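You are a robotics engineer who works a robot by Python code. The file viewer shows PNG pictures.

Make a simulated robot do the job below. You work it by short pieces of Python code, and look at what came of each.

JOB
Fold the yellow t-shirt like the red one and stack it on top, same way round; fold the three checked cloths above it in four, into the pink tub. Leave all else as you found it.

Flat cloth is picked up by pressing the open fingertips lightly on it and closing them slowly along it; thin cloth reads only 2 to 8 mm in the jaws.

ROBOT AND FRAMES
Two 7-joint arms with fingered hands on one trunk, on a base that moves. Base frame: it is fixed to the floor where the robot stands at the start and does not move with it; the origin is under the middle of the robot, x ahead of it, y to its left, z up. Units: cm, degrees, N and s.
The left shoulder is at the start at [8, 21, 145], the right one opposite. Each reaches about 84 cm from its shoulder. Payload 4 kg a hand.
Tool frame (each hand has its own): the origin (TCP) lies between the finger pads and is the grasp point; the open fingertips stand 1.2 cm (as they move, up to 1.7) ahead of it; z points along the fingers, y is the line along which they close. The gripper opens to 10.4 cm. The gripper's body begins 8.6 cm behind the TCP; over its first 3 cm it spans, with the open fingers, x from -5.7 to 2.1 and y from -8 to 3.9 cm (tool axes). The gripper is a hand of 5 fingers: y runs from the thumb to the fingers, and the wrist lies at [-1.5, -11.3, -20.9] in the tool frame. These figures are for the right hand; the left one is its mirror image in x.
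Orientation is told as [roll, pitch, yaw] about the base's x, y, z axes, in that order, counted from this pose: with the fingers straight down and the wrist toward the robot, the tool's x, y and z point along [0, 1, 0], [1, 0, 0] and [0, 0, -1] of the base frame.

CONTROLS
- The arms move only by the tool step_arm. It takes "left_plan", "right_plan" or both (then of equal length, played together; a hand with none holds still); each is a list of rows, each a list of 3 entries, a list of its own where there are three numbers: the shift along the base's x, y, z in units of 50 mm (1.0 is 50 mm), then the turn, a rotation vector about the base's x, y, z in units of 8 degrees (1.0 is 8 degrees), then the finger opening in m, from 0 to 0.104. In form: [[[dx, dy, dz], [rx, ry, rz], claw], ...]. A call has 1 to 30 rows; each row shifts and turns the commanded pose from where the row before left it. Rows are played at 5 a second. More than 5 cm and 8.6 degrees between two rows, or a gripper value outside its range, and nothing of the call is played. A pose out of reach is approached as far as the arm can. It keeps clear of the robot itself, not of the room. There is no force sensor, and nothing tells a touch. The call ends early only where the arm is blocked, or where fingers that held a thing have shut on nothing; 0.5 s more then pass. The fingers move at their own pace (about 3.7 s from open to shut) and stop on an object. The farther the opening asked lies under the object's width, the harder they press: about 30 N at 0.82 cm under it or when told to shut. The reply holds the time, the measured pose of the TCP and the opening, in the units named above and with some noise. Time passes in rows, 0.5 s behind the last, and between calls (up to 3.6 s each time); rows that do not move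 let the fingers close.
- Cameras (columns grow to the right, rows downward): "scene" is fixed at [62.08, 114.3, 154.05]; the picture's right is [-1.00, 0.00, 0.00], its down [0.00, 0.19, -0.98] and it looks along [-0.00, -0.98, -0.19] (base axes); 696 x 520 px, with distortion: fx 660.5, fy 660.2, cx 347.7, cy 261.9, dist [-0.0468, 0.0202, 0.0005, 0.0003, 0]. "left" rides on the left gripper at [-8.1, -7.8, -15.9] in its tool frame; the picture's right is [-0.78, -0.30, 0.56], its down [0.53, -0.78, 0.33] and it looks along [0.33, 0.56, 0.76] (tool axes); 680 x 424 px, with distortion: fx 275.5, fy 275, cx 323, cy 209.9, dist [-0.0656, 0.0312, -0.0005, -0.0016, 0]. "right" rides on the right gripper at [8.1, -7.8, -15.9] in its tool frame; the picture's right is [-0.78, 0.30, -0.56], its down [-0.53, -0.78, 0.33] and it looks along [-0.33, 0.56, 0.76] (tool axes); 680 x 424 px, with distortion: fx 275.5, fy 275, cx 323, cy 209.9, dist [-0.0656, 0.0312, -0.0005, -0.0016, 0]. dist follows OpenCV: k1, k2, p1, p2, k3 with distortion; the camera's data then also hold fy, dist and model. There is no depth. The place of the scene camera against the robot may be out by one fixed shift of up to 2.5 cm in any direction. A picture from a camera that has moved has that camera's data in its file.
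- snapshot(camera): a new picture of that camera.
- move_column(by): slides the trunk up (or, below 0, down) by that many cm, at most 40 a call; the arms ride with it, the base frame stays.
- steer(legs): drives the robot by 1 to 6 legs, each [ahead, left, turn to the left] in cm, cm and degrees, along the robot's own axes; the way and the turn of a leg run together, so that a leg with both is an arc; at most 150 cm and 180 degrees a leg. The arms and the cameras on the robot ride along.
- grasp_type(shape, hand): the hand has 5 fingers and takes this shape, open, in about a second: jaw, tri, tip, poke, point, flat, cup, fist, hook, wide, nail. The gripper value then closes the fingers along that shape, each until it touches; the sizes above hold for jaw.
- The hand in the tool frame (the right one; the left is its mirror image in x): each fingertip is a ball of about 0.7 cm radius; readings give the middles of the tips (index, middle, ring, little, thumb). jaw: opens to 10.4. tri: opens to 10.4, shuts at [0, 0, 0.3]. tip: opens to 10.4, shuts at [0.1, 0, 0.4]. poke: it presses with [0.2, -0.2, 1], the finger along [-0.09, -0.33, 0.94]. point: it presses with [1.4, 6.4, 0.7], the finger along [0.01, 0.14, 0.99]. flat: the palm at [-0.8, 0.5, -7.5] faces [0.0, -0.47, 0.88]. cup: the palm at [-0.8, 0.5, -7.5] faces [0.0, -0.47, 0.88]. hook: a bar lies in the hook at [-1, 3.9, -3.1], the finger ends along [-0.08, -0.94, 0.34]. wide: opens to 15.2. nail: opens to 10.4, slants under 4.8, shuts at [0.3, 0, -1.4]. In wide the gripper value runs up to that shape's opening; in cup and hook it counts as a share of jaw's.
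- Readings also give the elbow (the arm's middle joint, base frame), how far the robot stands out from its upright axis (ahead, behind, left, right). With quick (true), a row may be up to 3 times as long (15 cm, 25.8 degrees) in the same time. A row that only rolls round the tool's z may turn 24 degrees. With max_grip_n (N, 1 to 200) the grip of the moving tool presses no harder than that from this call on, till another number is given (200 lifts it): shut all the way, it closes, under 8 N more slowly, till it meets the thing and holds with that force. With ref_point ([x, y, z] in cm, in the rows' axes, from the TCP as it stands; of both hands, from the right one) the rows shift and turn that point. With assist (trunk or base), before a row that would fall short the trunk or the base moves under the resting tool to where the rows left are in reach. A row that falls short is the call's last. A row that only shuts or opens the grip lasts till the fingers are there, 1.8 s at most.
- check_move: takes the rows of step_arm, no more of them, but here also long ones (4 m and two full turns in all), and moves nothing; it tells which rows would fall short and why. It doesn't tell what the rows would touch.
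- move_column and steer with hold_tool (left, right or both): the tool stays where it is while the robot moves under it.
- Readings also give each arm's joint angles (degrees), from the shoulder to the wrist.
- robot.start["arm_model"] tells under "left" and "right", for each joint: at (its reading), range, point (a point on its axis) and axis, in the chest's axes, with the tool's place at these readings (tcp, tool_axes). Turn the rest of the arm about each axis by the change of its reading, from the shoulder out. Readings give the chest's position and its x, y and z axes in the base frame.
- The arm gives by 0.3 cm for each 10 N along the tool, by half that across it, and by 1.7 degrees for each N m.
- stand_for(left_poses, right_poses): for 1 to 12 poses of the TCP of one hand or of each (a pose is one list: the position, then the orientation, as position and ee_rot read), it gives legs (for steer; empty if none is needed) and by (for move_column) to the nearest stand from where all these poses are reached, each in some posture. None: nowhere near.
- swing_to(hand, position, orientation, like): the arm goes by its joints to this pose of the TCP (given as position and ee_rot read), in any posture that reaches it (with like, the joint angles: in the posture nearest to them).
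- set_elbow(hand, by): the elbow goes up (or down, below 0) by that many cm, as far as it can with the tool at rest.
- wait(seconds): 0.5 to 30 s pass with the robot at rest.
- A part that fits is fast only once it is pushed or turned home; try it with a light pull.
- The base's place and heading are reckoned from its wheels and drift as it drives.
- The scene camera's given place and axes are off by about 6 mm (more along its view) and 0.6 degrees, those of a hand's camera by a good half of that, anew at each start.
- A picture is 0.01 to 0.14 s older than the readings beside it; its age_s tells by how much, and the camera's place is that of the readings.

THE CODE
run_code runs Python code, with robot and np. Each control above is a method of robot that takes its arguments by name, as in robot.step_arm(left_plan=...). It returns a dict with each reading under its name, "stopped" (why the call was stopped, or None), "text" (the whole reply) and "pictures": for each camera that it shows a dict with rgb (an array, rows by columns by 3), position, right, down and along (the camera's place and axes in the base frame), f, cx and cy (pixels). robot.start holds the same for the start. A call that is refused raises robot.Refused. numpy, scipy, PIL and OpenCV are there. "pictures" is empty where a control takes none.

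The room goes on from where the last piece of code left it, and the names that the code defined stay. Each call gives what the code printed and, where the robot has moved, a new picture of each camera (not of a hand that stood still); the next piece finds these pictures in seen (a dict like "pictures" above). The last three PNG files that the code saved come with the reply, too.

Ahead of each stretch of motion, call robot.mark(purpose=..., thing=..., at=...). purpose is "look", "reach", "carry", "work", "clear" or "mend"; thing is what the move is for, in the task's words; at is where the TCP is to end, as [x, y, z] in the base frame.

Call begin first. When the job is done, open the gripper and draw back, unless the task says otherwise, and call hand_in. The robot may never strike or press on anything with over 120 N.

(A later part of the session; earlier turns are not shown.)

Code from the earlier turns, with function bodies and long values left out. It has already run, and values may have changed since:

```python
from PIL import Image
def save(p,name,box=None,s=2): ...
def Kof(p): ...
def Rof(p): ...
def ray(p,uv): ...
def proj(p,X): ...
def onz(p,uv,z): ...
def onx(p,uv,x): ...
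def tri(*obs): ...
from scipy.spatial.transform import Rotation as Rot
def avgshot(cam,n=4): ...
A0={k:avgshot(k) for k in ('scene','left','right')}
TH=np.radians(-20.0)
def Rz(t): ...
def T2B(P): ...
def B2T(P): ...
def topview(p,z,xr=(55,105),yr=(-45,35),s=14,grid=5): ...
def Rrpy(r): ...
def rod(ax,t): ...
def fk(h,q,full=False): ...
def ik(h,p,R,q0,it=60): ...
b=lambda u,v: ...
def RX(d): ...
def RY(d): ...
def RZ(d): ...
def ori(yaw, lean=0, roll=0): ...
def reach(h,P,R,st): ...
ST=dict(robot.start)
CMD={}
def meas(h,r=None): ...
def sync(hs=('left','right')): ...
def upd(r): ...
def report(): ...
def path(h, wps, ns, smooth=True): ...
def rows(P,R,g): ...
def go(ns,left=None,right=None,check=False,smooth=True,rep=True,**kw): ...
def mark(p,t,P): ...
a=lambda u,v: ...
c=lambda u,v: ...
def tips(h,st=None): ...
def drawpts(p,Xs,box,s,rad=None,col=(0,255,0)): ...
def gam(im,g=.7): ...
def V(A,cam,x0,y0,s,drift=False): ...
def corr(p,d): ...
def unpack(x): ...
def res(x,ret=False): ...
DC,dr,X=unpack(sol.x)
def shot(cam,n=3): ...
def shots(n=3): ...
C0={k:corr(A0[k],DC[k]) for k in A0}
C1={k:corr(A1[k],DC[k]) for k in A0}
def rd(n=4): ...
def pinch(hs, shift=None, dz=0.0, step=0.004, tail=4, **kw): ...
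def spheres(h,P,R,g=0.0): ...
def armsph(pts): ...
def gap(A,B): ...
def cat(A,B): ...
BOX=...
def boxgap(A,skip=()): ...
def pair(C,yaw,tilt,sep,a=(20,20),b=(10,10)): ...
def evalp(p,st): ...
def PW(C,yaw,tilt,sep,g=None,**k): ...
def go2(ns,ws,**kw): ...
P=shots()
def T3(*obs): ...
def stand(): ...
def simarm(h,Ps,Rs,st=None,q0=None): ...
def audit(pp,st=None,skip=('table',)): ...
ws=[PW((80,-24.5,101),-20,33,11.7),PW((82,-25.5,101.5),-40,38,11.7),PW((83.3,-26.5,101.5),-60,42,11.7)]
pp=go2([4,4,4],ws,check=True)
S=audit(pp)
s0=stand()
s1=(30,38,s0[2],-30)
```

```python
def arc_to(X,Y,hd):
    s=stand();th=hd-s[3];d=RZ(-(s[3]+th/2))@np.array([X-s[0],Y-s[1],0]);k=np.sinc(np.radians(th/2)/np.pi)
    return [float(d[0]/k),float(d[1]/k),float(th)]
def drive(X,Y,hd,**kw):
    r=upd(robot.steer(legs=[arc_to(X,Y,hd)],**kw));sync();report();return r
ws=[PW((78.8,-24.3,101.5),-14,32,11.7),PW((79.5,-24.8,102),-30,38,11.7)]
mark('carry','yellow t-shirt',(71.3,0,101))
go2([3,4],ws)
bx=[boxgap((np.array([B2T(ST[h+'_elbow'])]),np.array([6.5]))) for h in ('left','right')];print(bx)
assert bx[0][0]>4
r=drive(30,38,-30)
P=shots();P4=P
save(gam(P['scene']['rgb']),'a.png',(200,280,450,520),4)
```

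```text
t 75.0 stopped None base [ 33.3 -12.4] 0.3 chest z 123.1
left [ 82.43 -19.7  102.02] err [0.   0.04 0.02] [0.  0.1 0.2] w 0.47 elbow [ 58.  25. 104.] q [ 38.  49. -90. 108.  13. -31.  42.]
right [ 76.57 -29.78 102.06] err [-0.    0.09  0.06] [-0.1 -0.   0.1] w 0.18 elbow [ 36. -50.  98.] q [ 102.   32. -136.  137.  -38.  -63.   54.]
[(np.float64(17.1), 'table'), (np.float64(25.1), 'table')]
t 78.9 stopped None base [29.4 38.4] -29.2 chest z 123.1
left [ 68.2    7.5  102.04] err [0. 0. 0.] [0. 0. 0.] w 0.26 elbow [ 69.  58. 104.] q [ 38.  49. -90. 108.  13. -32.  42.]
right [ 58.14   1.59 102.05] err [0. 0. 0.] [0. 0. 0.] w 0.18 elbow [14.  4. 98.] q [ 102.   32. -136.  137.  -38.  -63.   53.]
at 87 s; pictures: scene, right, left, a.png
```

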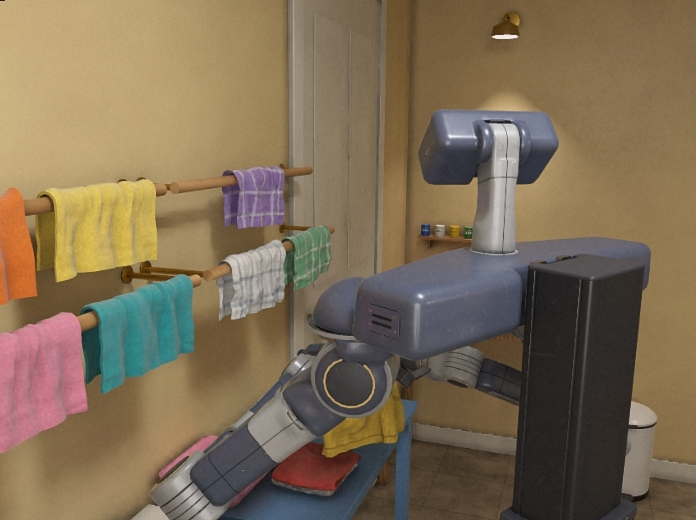

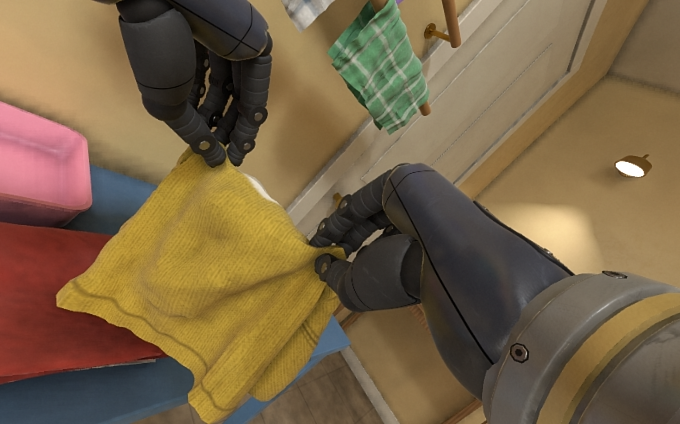

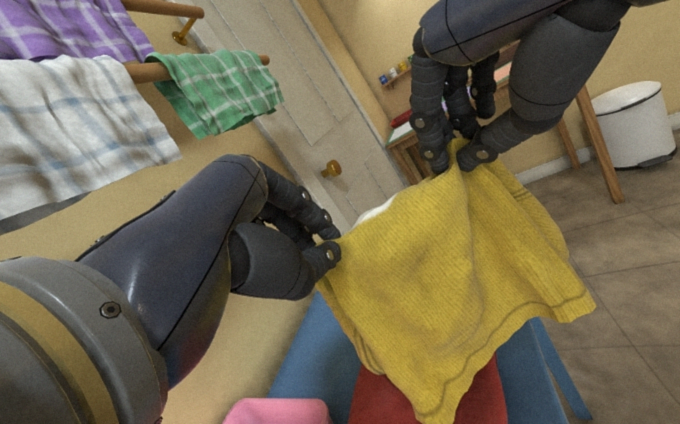

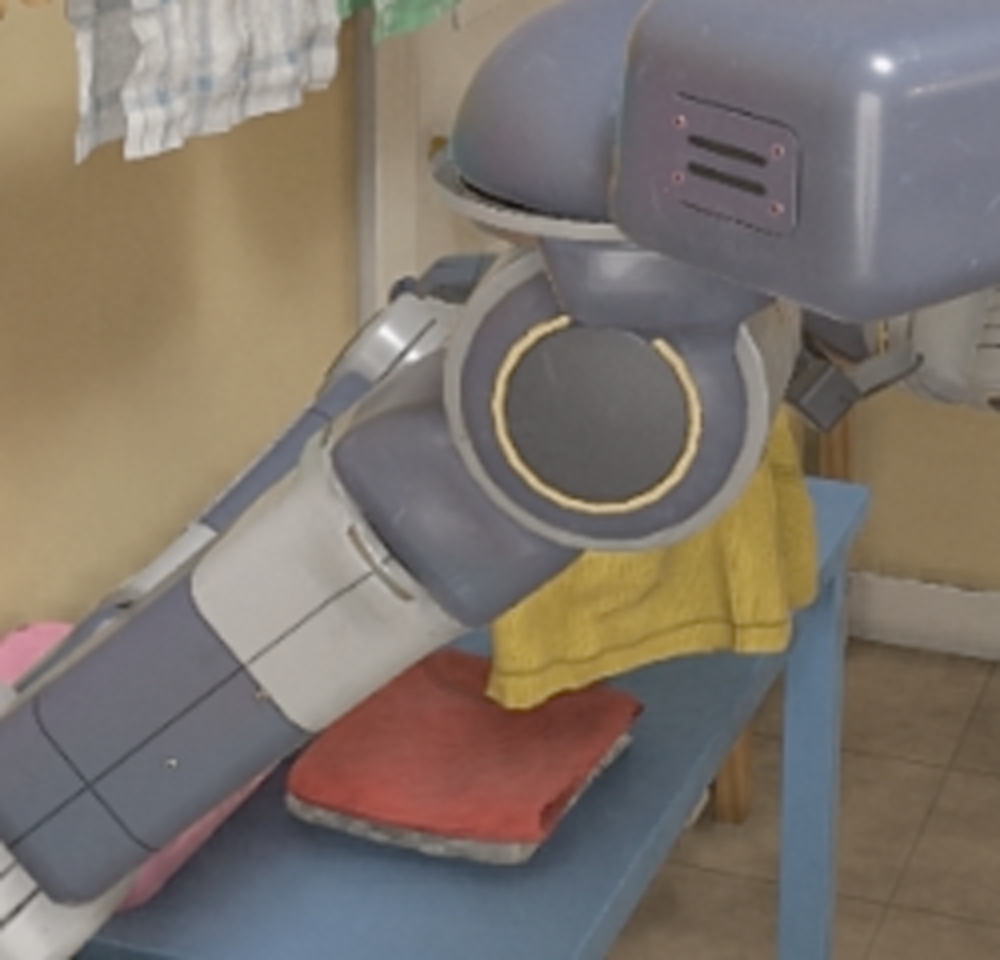

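```python
LM=dict(tabFR=(60.66,-39.53,79.8),whiteFR=(83.52,-1.32,115.75),greenFL=(83.71,-8.02,116.59),greenFR=(84.26,-30.57,116.94),knob=(95.6,-54.2,96.2),redNeckNear=(66.99,-.58,82.94),redNeckFar=(75.5,-.33,83.52))
Xs=[T2B(v) for v in LM.values()]
Image.fromarray(drawpts(P['left'],Xs,(100,0,680,424),2.2)).save('a.png')
Image.fromarray(drawpts(P['right'],Xs,(0,0,480,424),2.4)).save('b.png')
Image.fromarray(np.hstack([topview(C0['left'],83.3,xr=(58,84),yr=(-6,24),s=20),topview(C0['right'],83.3,xr=(58,84),yr=(-6,24),s=20),topview(corr(A0['scene'],DC['scene']),83.3,xr=(58,84),yr=(-6,24),s=20)])).save('c.png')
```

```text
at 87 s; pictures: a.png, b.png, c.png
```

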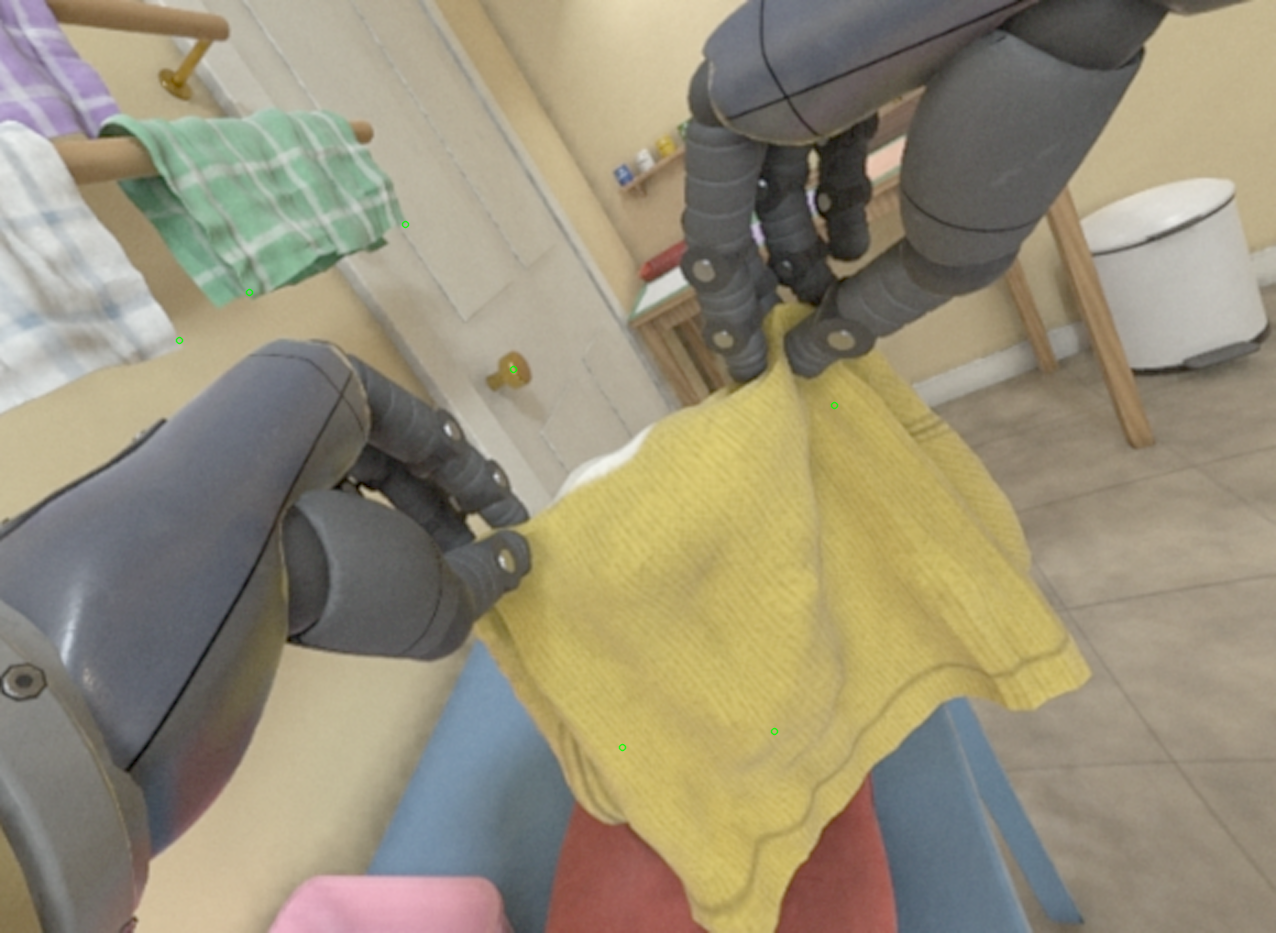

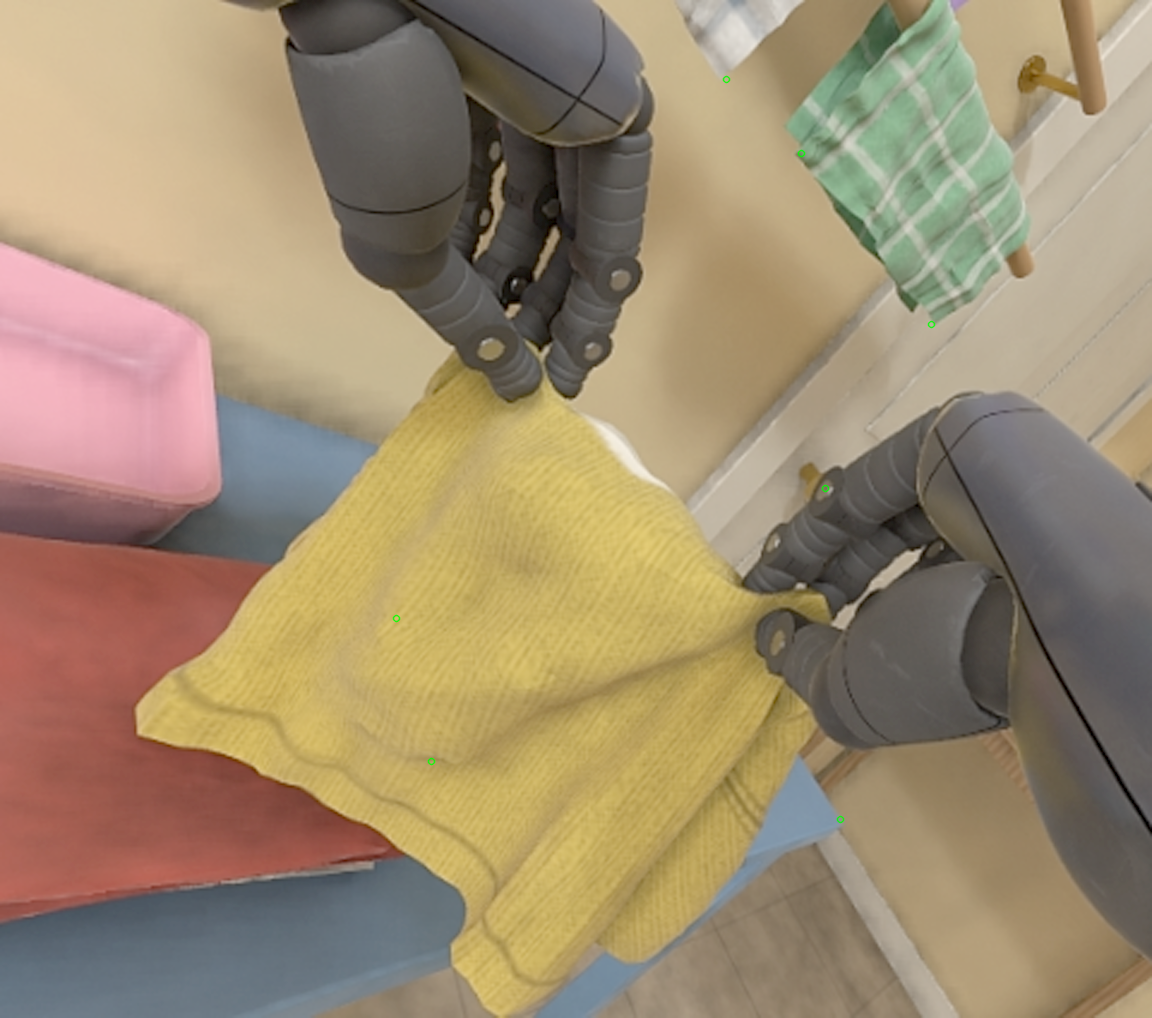

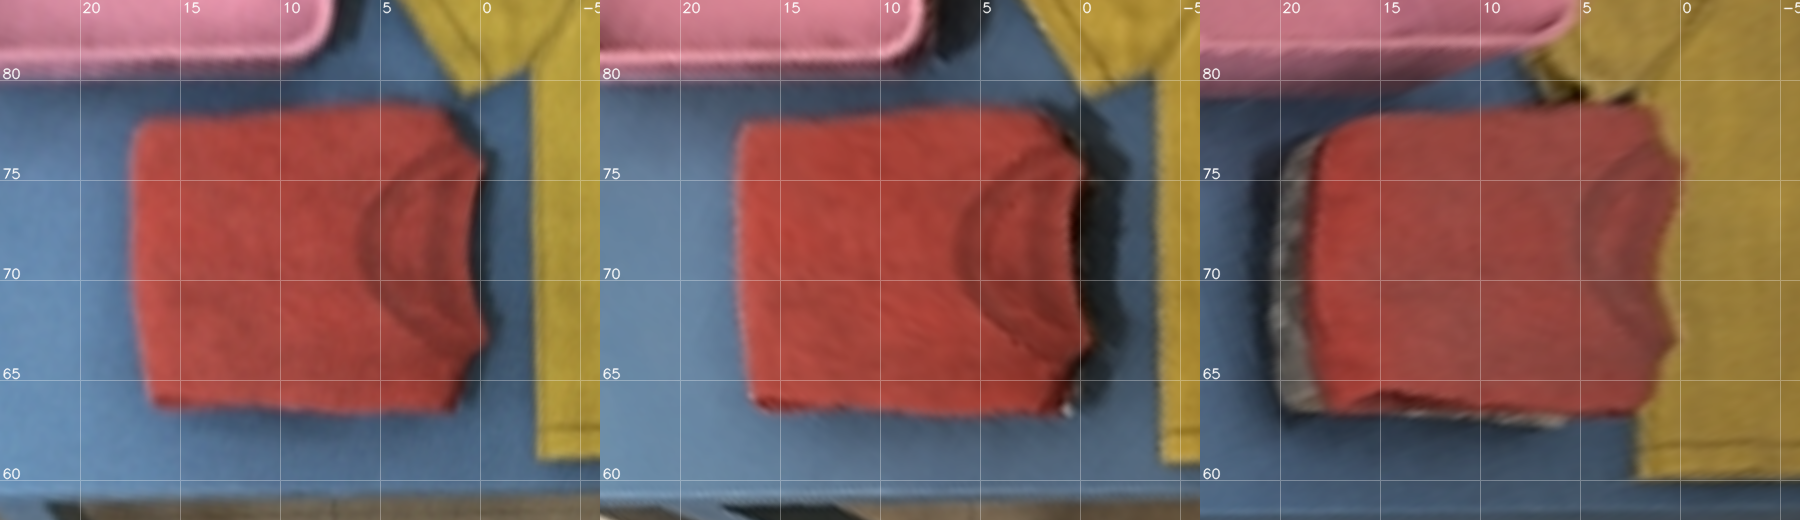

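```python
ws=[PW((67.5,1,101.8),-76,40,11.7),PW((71.1,-1.3,100.6),-90,42,11.7)]
ws2=[PW((71.1,1,98.2),-90,42,11.7),PW((71.1,8,91),-90,40,11.7),PW((71.1,15.2,85.8),-90,35,11.7)]
pp=go2([4,4,2,6,6],ws+ws2,check=True);S=audit(pp)
```

```text
left_plan rows 22 max step 2.0 cm 4.2 deg
right_plan rows 22 max step 2.0 cm 4.1 deg
every row is in reach
left fingertips at the last pose, as now bent (base frame): [[76.2, -12.9, 86.3], [78.0, -13.6, 86.0], [79.6, -13.9, 85.8], [81.3, -14.5, 86.7], [77.2, -11.9, 85.9]]
right fingertips at the last pose, as now bent (base frame): [[67.3, -9.3, 86.1], [65.4, -9.5, 86.2], [63.8, -8.7, 86.1], [62.3, -8.2, 87.3], [66.3, -8.1, 85.8]]
left ik err 0.00 margin 28 box (np.float64(2.0), 'tub') arm-table (np.float64(2.4), 'white') q [  38.   64. -112.   59.   -5.   46.   67.]
right ik err 0.00 margin 9 box (np.float64(14.8), 'tub') arm-table (np.float64(13.5), 'table') q [ -26.   15.  -46.   79.  -62. -106.   92.]
arms gap 2.6
at 89 s; pictures: scene
```

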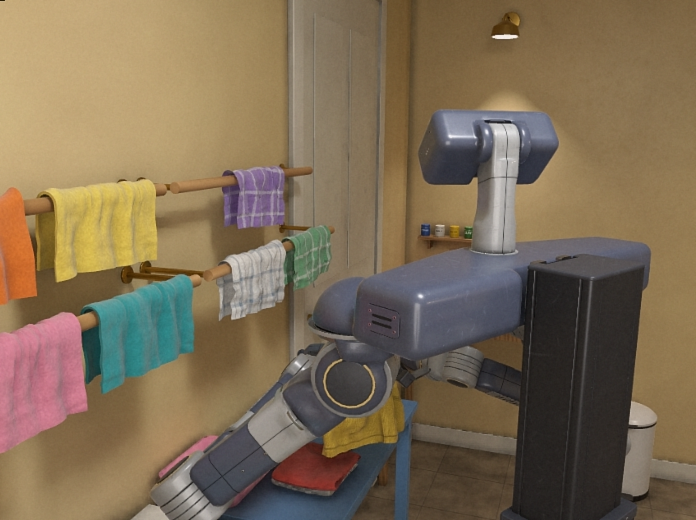

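```python
C0['scene']=corr(A0['scene'],DC['scene'])
rowsim=[np.hstack([topview(p,z,xr=(76,102),yr=(3,31),s=14) for p in (C0['left'],C0['right'],C0['scene'],C1['right'])]) for z in (84.3,85.3)]
Image.fromarray(np.vstack(rowsim)).save('a.png')
```

```text
at 89 s; pictures: a.png
```

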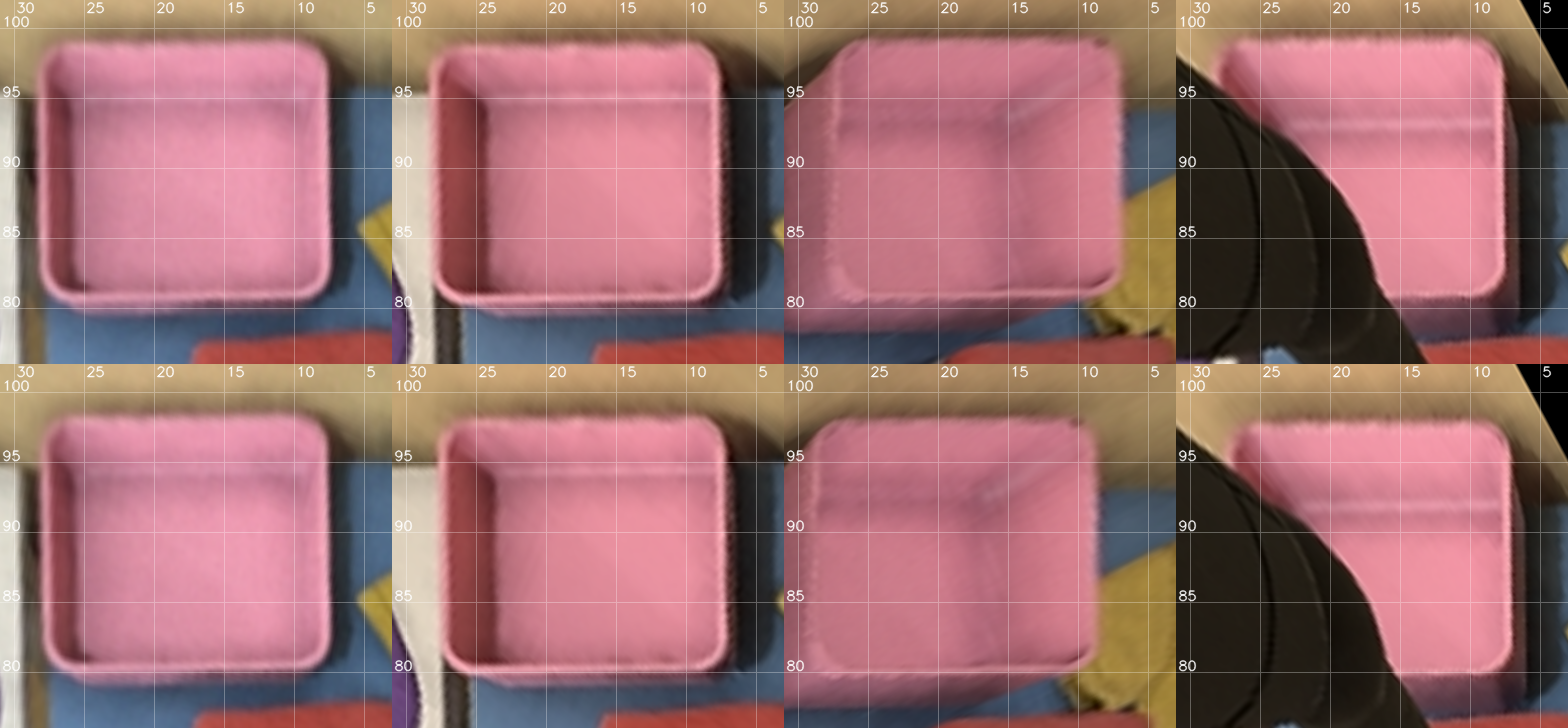

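```python
BOX['tub']=((80.4,7.4,80),(99,28.1,84.5))
mark('carry','yellow t-shirt',(71.1,15.2,85.8))
go2([4,4],ws)
P=shots()
save(gam(P['scene']['rgb']),'a.png',(230,360,430,520),5)
```

```text
t 91.7 stopped None base [29.4 38.5] -29.2 chest z 123.09
left [ 77.01  -1.34 100.58] err [ 0.06 -0.04 -0.02] [-0.  -0.1  0.2] w 0.26 elbow [ 76.  45. 122.] q [  11.   86. -121.   50.   34.   42.   63.]
right [ 65.28  -1.4  100.54] err [ 0.03 -0.1  -0.06] [-0.1 -0.   0.2] w 0.18 elbow [29. 26. 95.] q [  87.  -21. -110.  107.  -85.  -60.   51.]
at 93 s; pictures: scene, right, left, a.png
```

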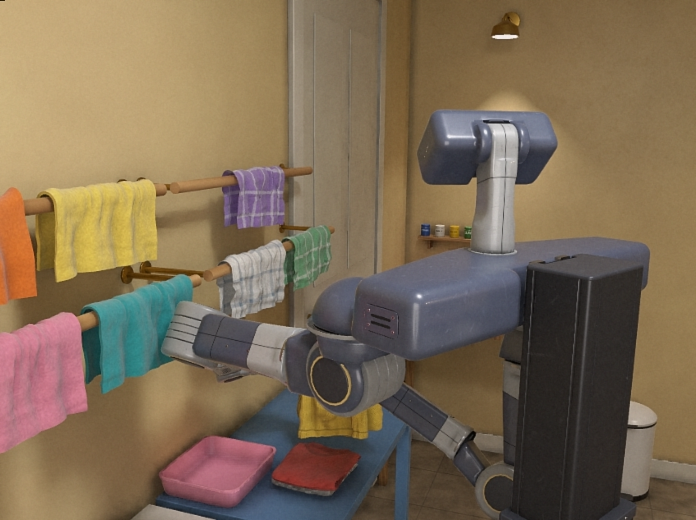

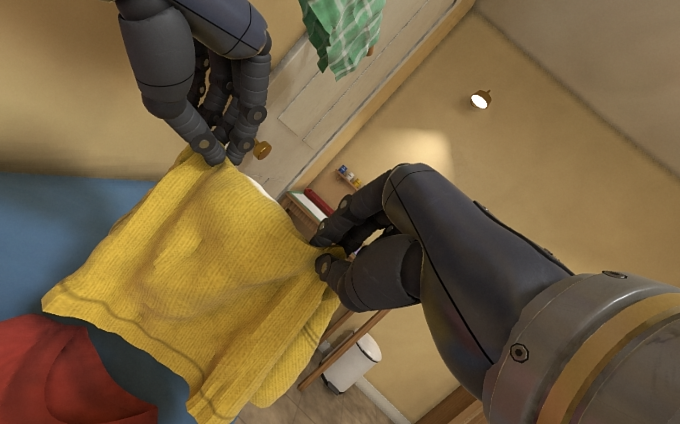

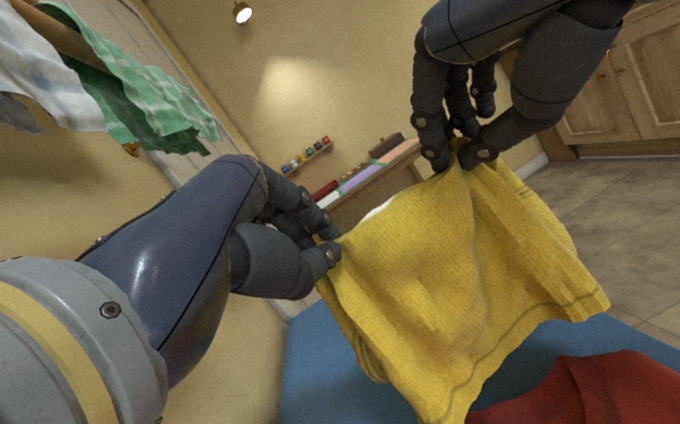

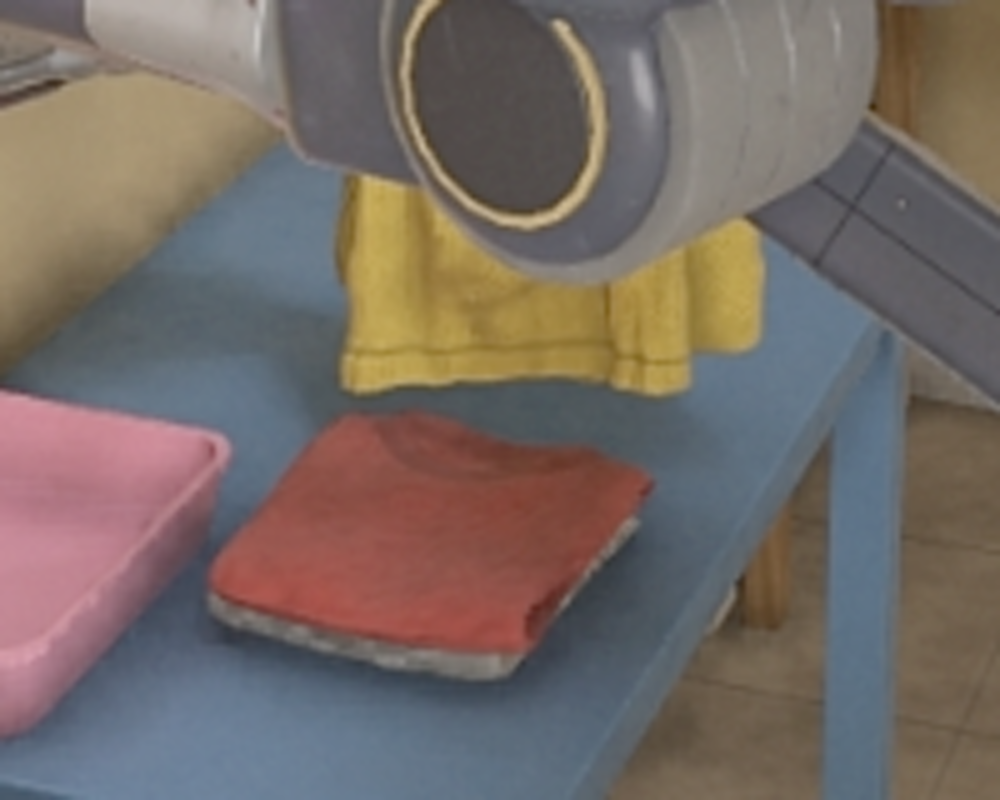

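```python
print(T3((C0['left'],(338,148)),(C0['scene'],(194,351))), T3((C0['left'],(332,102)),(C0['scene'],(198,280))))
BOX['teal']=((83.3,33,112),(88,62,131))
print(T3((P['left'],(610,308)),(P['scene'],(368,437))),T3((P['right'],(44,311)),(P['scene'],(299.5,437.5))))
pp={h:path(h,[w[h] for w in ws2],[2,6,6]) for h in ('left','right')};S=audit(pp)
for s in S['left'][::2]: print(s[3][0][16].round(1),boxgap(s[3]))
Image.fromarray(np.hstack([drawpts(A0['scene'],[],(60,250,260,420),4),drawpts(P['scene'],[],(60,250,260,420),4)])).save('a.png')
```

```text
(array([ 82.5,  36.1, 115.9]), [0.04, 0.04]) (array([ 84.8,  30.7, 127.2]), [0.06, 0.06])
(array([62.4,  1. , 86.8]), [0.62, 0.62]) (array([77.1,  3.1, 85.5]), [0.45, 0.45])
left ik err 0.00 margin 28 box (np.float64(-1.5), 'teal') arm-table (np.float64(-1.5), 'teal') q [  37.   64. -113.   59.   -5.   46.   67.]
right ik err 0.00 margin 22 box (np.float64(14.0), 'tub') arm-table (np.float64(14.2), 'table') q [  65.  -30.  -97.   79. -105.  -73.   89.]
arms gap 2.9
[ 75.6  45.2 121.3] (np.float64(-0.6), 'teal')
[ 75.9  47.5 118.9] (np.float64(-1.5), 'teal')
[ 75.9  49.6 117. ] (np.float64(-0.5), 'teal')
[ 75.6  51.5 115.1] (np.float64(0.5), 'teal')
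[ 75.1  53.4 113.4] (np.float64(1.5), 'teal')
[ 74.6  55.2 112.4] (np.float64(2.2), 'teal')
[ 74.1  56.9 111.5] (np.float64(2.7), 'teal')
[ 73.5  58.6 110.8] (np.float64(2.1), 'tub')
at 93 s; pictures: a.png
```

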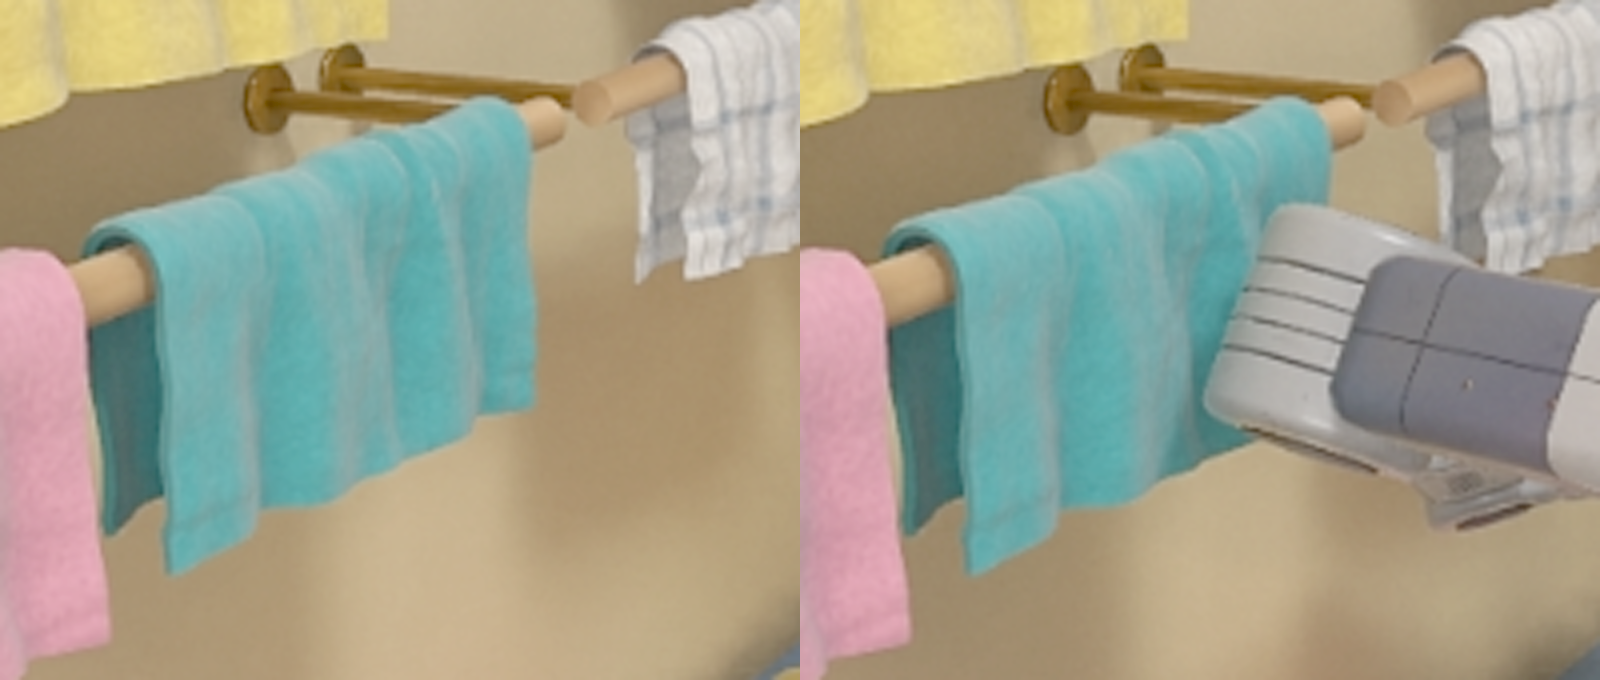

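```python
def nullmove(h,q,dz,st=None):
    q=np.array(q,float);p,R=fk(h,q);z0=fk(h,q,True)[2][3][2];out=[]
    for k in range(200):
        Pp,Rr,pts,axs=fk(h,q,True)
        if abs(pts[3][2]-z0)>=abs(dz): break
        J=np.vstack([np.cross(axs,Pp-pts).T,20*axs.T]);n=np.linalg.svd(J)[2][-1]
        if (fk(h,q+n,True)[2][3][2]-pts[3][2])*dz<0: n=-n
        q=q+n;Pp,Rr,pts,axs=fk(h,q,True);q=q+np.degrees(np.linalg.pinv(J)@np.r_[p-Pp,20*Rot.from_matrix(R@Rr.T).as_rotvec()]);out.append(q)
    return out
for dz in (4,6,-10,-16):
    qs=nullmove('left',ST['left_joint angles'],dz)
    g=[boxgap(simarm('left',[CMD['left'][0]],[CMD['left'][1]],q0=q)[0][3])[0] for q in qs[::4]]
    S=simarm('left',pp['left'][0],pp['left'][1],q0=qs[-1])
    print(dz,qs[-1].round(),'swing',min(g),'path',[float(boxgap(s[3])[0]) for s in S[::2]],'margin',round(min(s[2] for s in S)),S[-1][3][0][16].round())
```

```text
4 [   5.   93. -141.   50.   60.   49.   54.] swing -0.5 path [-0.2, -1.5, -0.8, 0.1, 0.8, 1.7, 2.3, 2.1] margin 14 [ 74.  58. 112.]
6 [  -0.   96. -154.   51.   75.   54.   51.] swing -0.5 path [0.2, -1.3, -0.8, -0.1, 0.7, 1.5, 2.2, 2.1] margin 7 [ 74.  58. 112.]
-10 [ 15.  69. -84.  51. -25.  40.  90.] swing -0.7 path [0.4, 1.6, 3.4, 5.0, 6.4, 4.9, 3.4, 2.1] margin 47 [ 70.  60. 105.]
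-16 [ 10.  57. -56.  51. -59.  49. 103.] swing -0.7 path [3.1, 4.4, 5.8, 7.5, 6.6, 4.9, 3.4, 2.1] margin 47 [65. 57. 99.]
at 93 s; pictures: none, as the robot has not moved
```

```python
mark('carry','yellow t-shirt',(71.1,15.2,85.8))
r=upd(robot.set_elbow(hand='left',by=-12));report()
go2([2,2,5],[PW((71.2,-1.9,98.9),-90,42,11.7),PW((71.2,0.6,96.9),-90,42,11.7),PW((71.2,8,90.8),-90,40,11.7)])
P=shots()
save(gam(P['scene']['rgb']),'a.png',(230,360,430,520),5)
```

```text
t 94.9 stopped None base [29.4 38.5] -29.2 chest z 123.11
left [ 77.    -1.38 100.58] err [ 0.05 -0.08 -0.02] [-0.1  0.   0.2] w 0.26 elbow [ 73.  48. 110.] q [ 14.  65. -76.  50. -35.  42.  94.]
right [ 65.27  -1.37 100.62] err [ 0.02 -0.07  0.02] [-0.1 -0.1  0.2] w 0.18 elbow [29. 26. 95.] q [  87.  -21. -110.  107.  -85.  -60.   51.]
t 97.6 stopped None base [29.4 38.5] -29.2 chest z 123.09
left [77.13  7.96 90.77] err [ 0.08 -0.04 -0.03] [-0.3  0.3 -0. ] w 0.26 elbow [ 70.  55. 105.] q [ 29.  53. -81.  55. -38.  48.  84.]
right [65.33  7.96 90.81] err [-0.02 -0.04  0.01] [-0.4  0.1 -0.2] w 0.18 elbow [26. 24. 94.] q [  71.  -16. -110.   90.  -92.  -76.   76.]
at 98 s; pictures: scene, right, left, a.png
```

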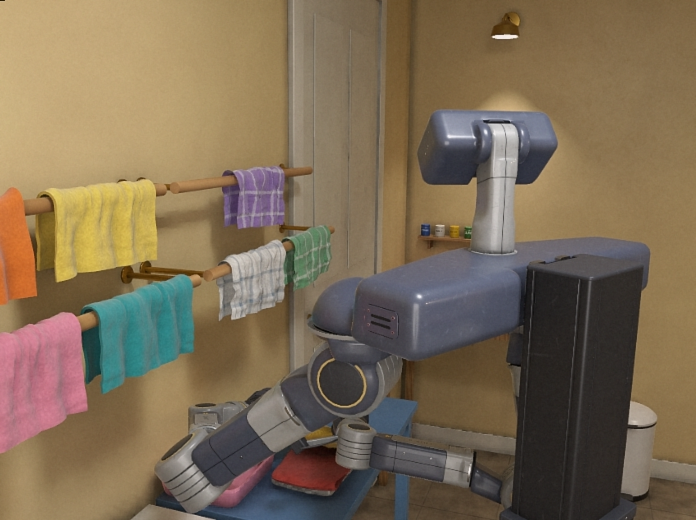

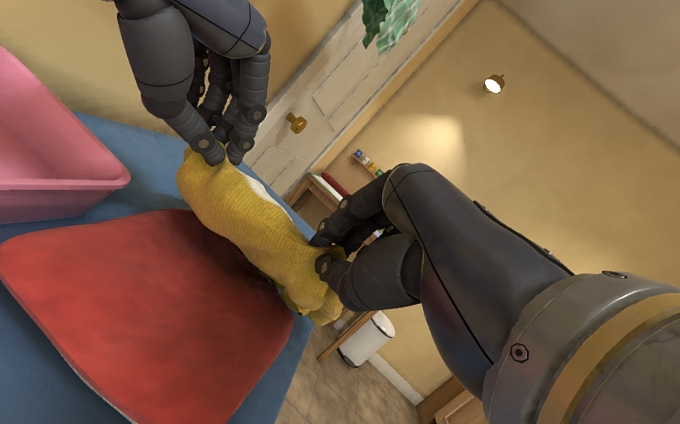

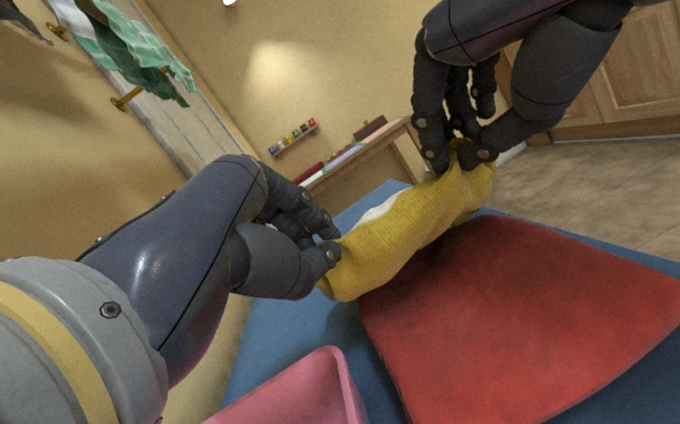

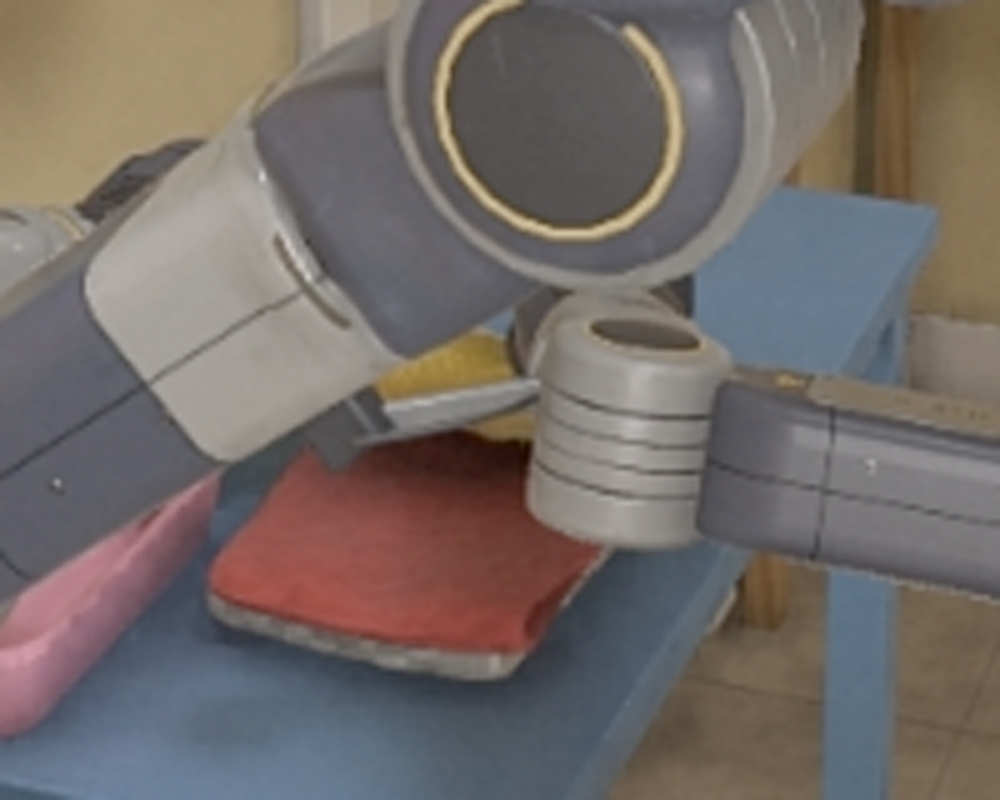

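```python
go2([3,3],[PW((71.2,12.2,87.8),-90,38,11.7),PW((71.2,15.4,85.9),-90,35,11.7)])
P=shots()
save(gam(P['left']['rgb']),'a.png',(230,100,680,424),2.6)
save(gam(P['right']['rgb']),'b.png',(0,100,450,424),2.6)
```

```text
t 100.1 stopped None base [29.4 38.5] -29.2 chest z 123.09
left [77.14 15.35 85.91] err [ 0.09 -0.05  0.01] [-0.1  0.2  0. ] w 0.26 elbow [ 69.  60. 104.] q [ 41.  50. -89.  59. -42.  52.  84.]
right [65.41 15.41 85.89] err [ 0.06  0.01 -0.01] [-0.4  0.1  0. ] w 0.18 elbow [26. 27. 95.] q [  69.  -23. -112.   79.  -96.  -80.   87.]
at 108 s; pictures: scene, right, left, a.png, b.png
```

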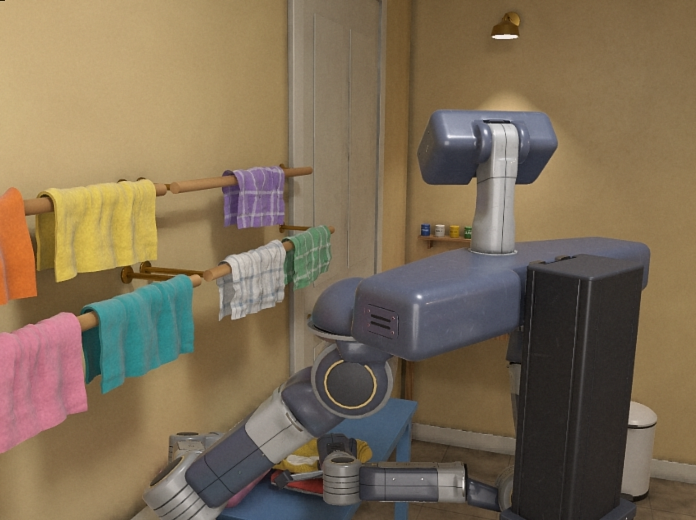

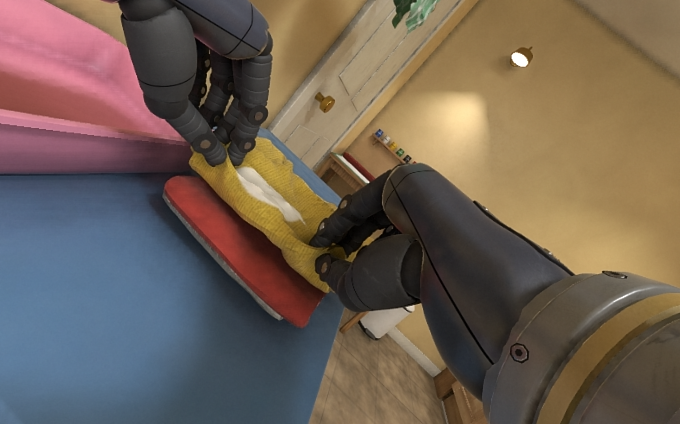

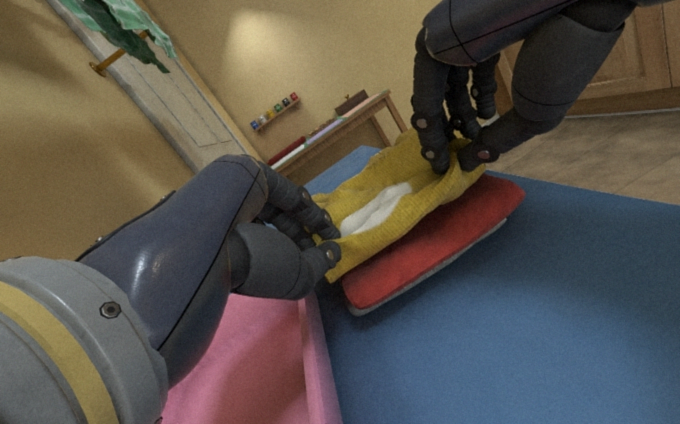

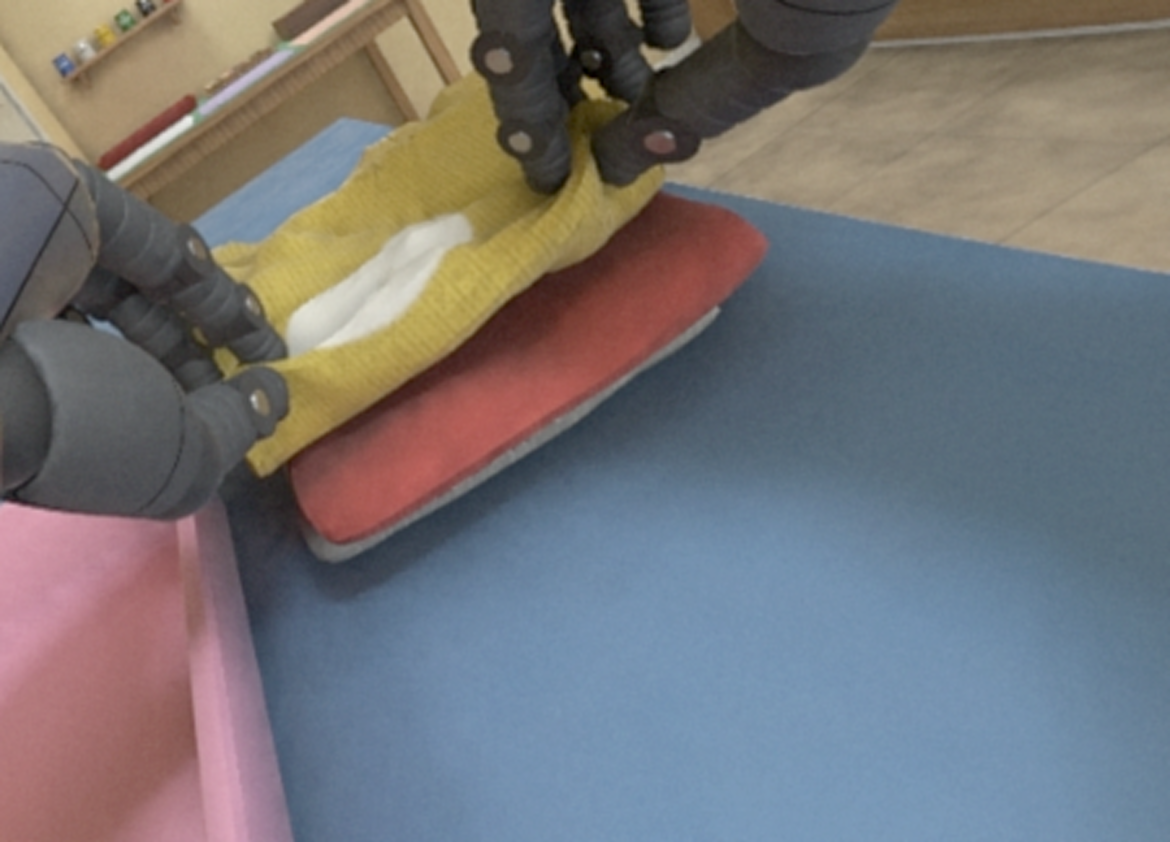

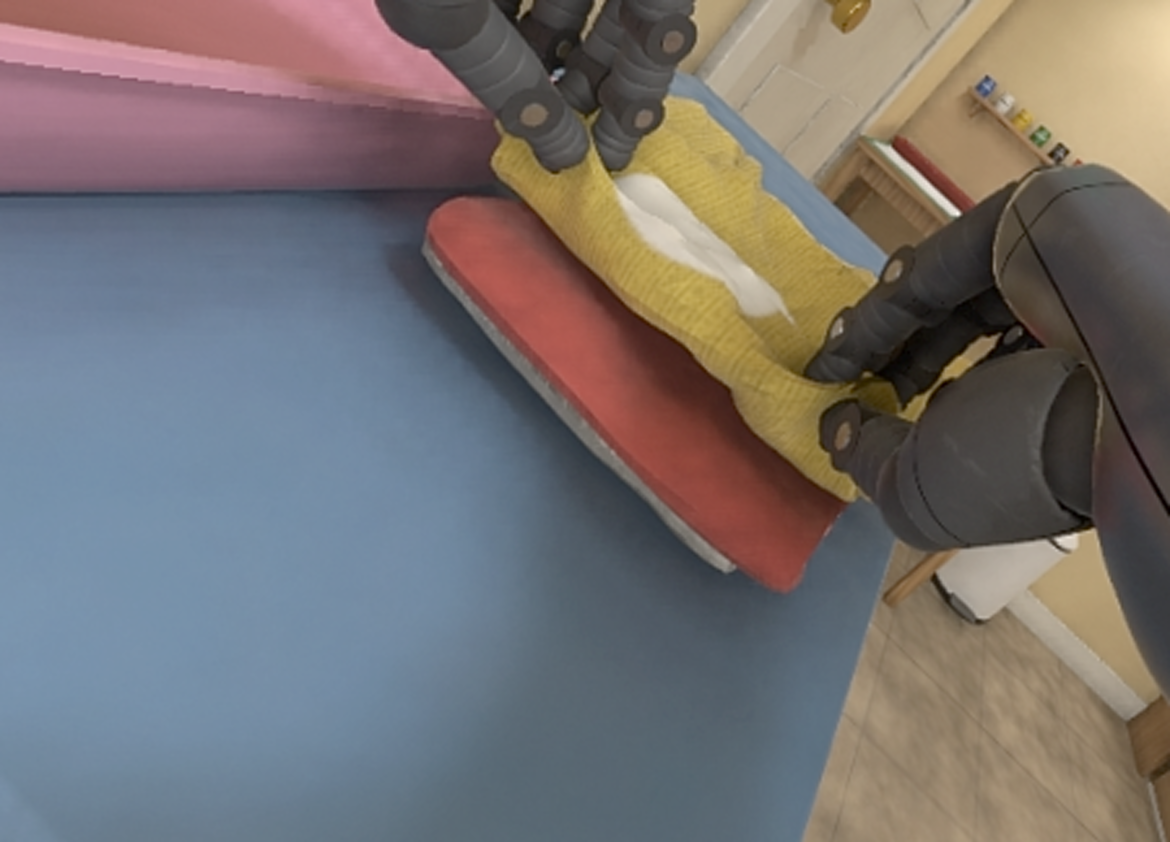

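```python
l=lambda u,v:(P['left'],(230+u/2.6,100+v/2.6));r_=lambda u,v:(P['right'],(u/2.6,100+v/2.6))
print('red far',T3(l(335,540),r_(430,225)),'red near',T3(l(765,245),r_(785,590)),'yellow far',T3(l(258,472),r_(495,165)),'yellow near',T3(l(663,180),r_(852,499)))
print('tabFR',B2T(onz(P['left'],(230+343/2.6,100+118/2.6),80)))
```

```text
red far (array([77.1, 17.6, 82.4]), [0.01, 0.01]) red near (array([63.1, 16.4, 81.5]), [0.04, 0.04]) yellow far (array([78.2, 15. , 83.8]), [0.03, 0.03]) yellow near (array([63.2, 13.2, 83.3]), [0.06, 0.06])
tabFR [ 60.6839056  -38.27967977  80.        ]
at 108 s; pictures: none, as the robot has not moved
```

```python
ws=[PW((71.1,15.7,85.0),-90,35,11.7,0.)]
go2([2],ws,rep=False)
mark('clear','yellow t-shirt',(66,14,101))
ws=[PW((71.1,15.9,85.0),-90,35,11.7,.014),PW((71.1,17.4,85.6),-90,33,11.7,.03),PW((70.6,18.5,90),-88,28,13,.036),PW((66,12,100),-62,5,20,.04)]
pp={h:path(h,[w[h] for w in ws],[2,4,3,7]) for h in ('left','right')};S=audit(pp)
```

```text
left ik err 0.00 margin 8 box (np.float64(-1.1), 'teal') arm-table (np.float64(-0.0), 'teal') q [  30.  116. -127.   97.  -32.    9.  161.]
right ik err 0.00 margin 9 box (np.float64(13.8), 'tub') arm-table (np.float64(13.3), 'table') q [ 86. -31. -93. 138. -25. -87.  -4.]
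arms gap 2.9
at 114 s; pictures: scene, right, left
```

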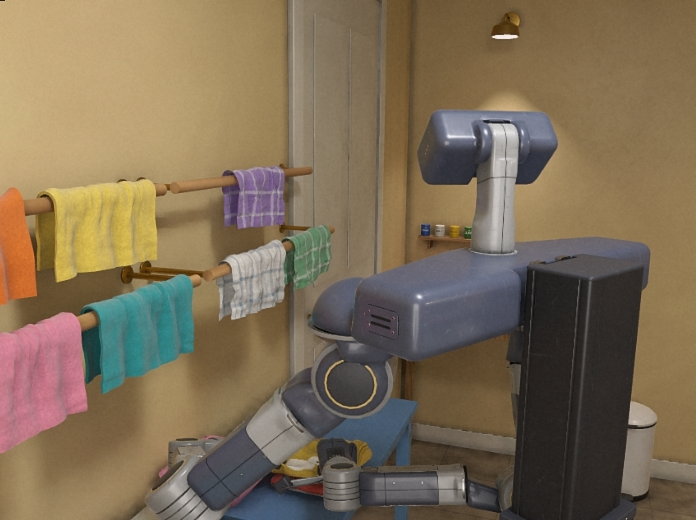

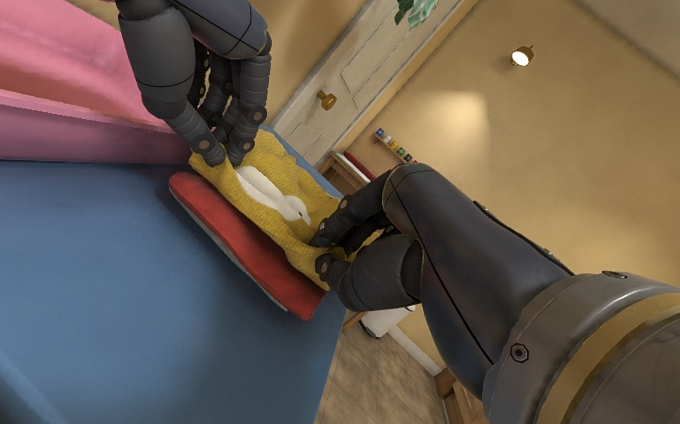

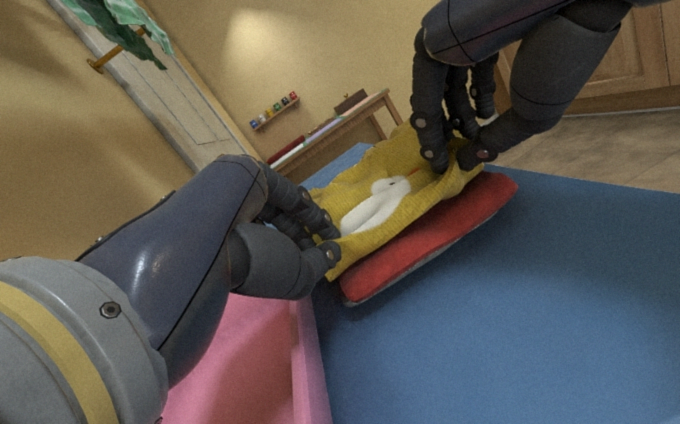

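```python
assert min(boxgap(s[3],('table',))[0] for h in S for s in S[h])>0.8
go2([2,4,3,7],ws)
P=shots();P5=P
Image.fromarray(np.hstack([topview(P[k],84.5,xr=(56,86),yr=(-8,26),s=20) for k in ('left','right')])).save('a.png')
save(gam(P['scene']['rgb']),'b.png',(230,380,430,520),5)
```

```text
Traceback (most recent call last):
  File "code44", line 2, in <module>
    assert min(boxgap(s[3],('table',))[0] for h in S for s in S[h])>0.8
           ^^^^^^^^^^^^^^^^^^^^^^^^^^^^^^^^^^^^^^^^^^^^^^^^^^^^^^^^^^^^
AssertionError
at 114 s; pictures: none, as the robot has not moved
```

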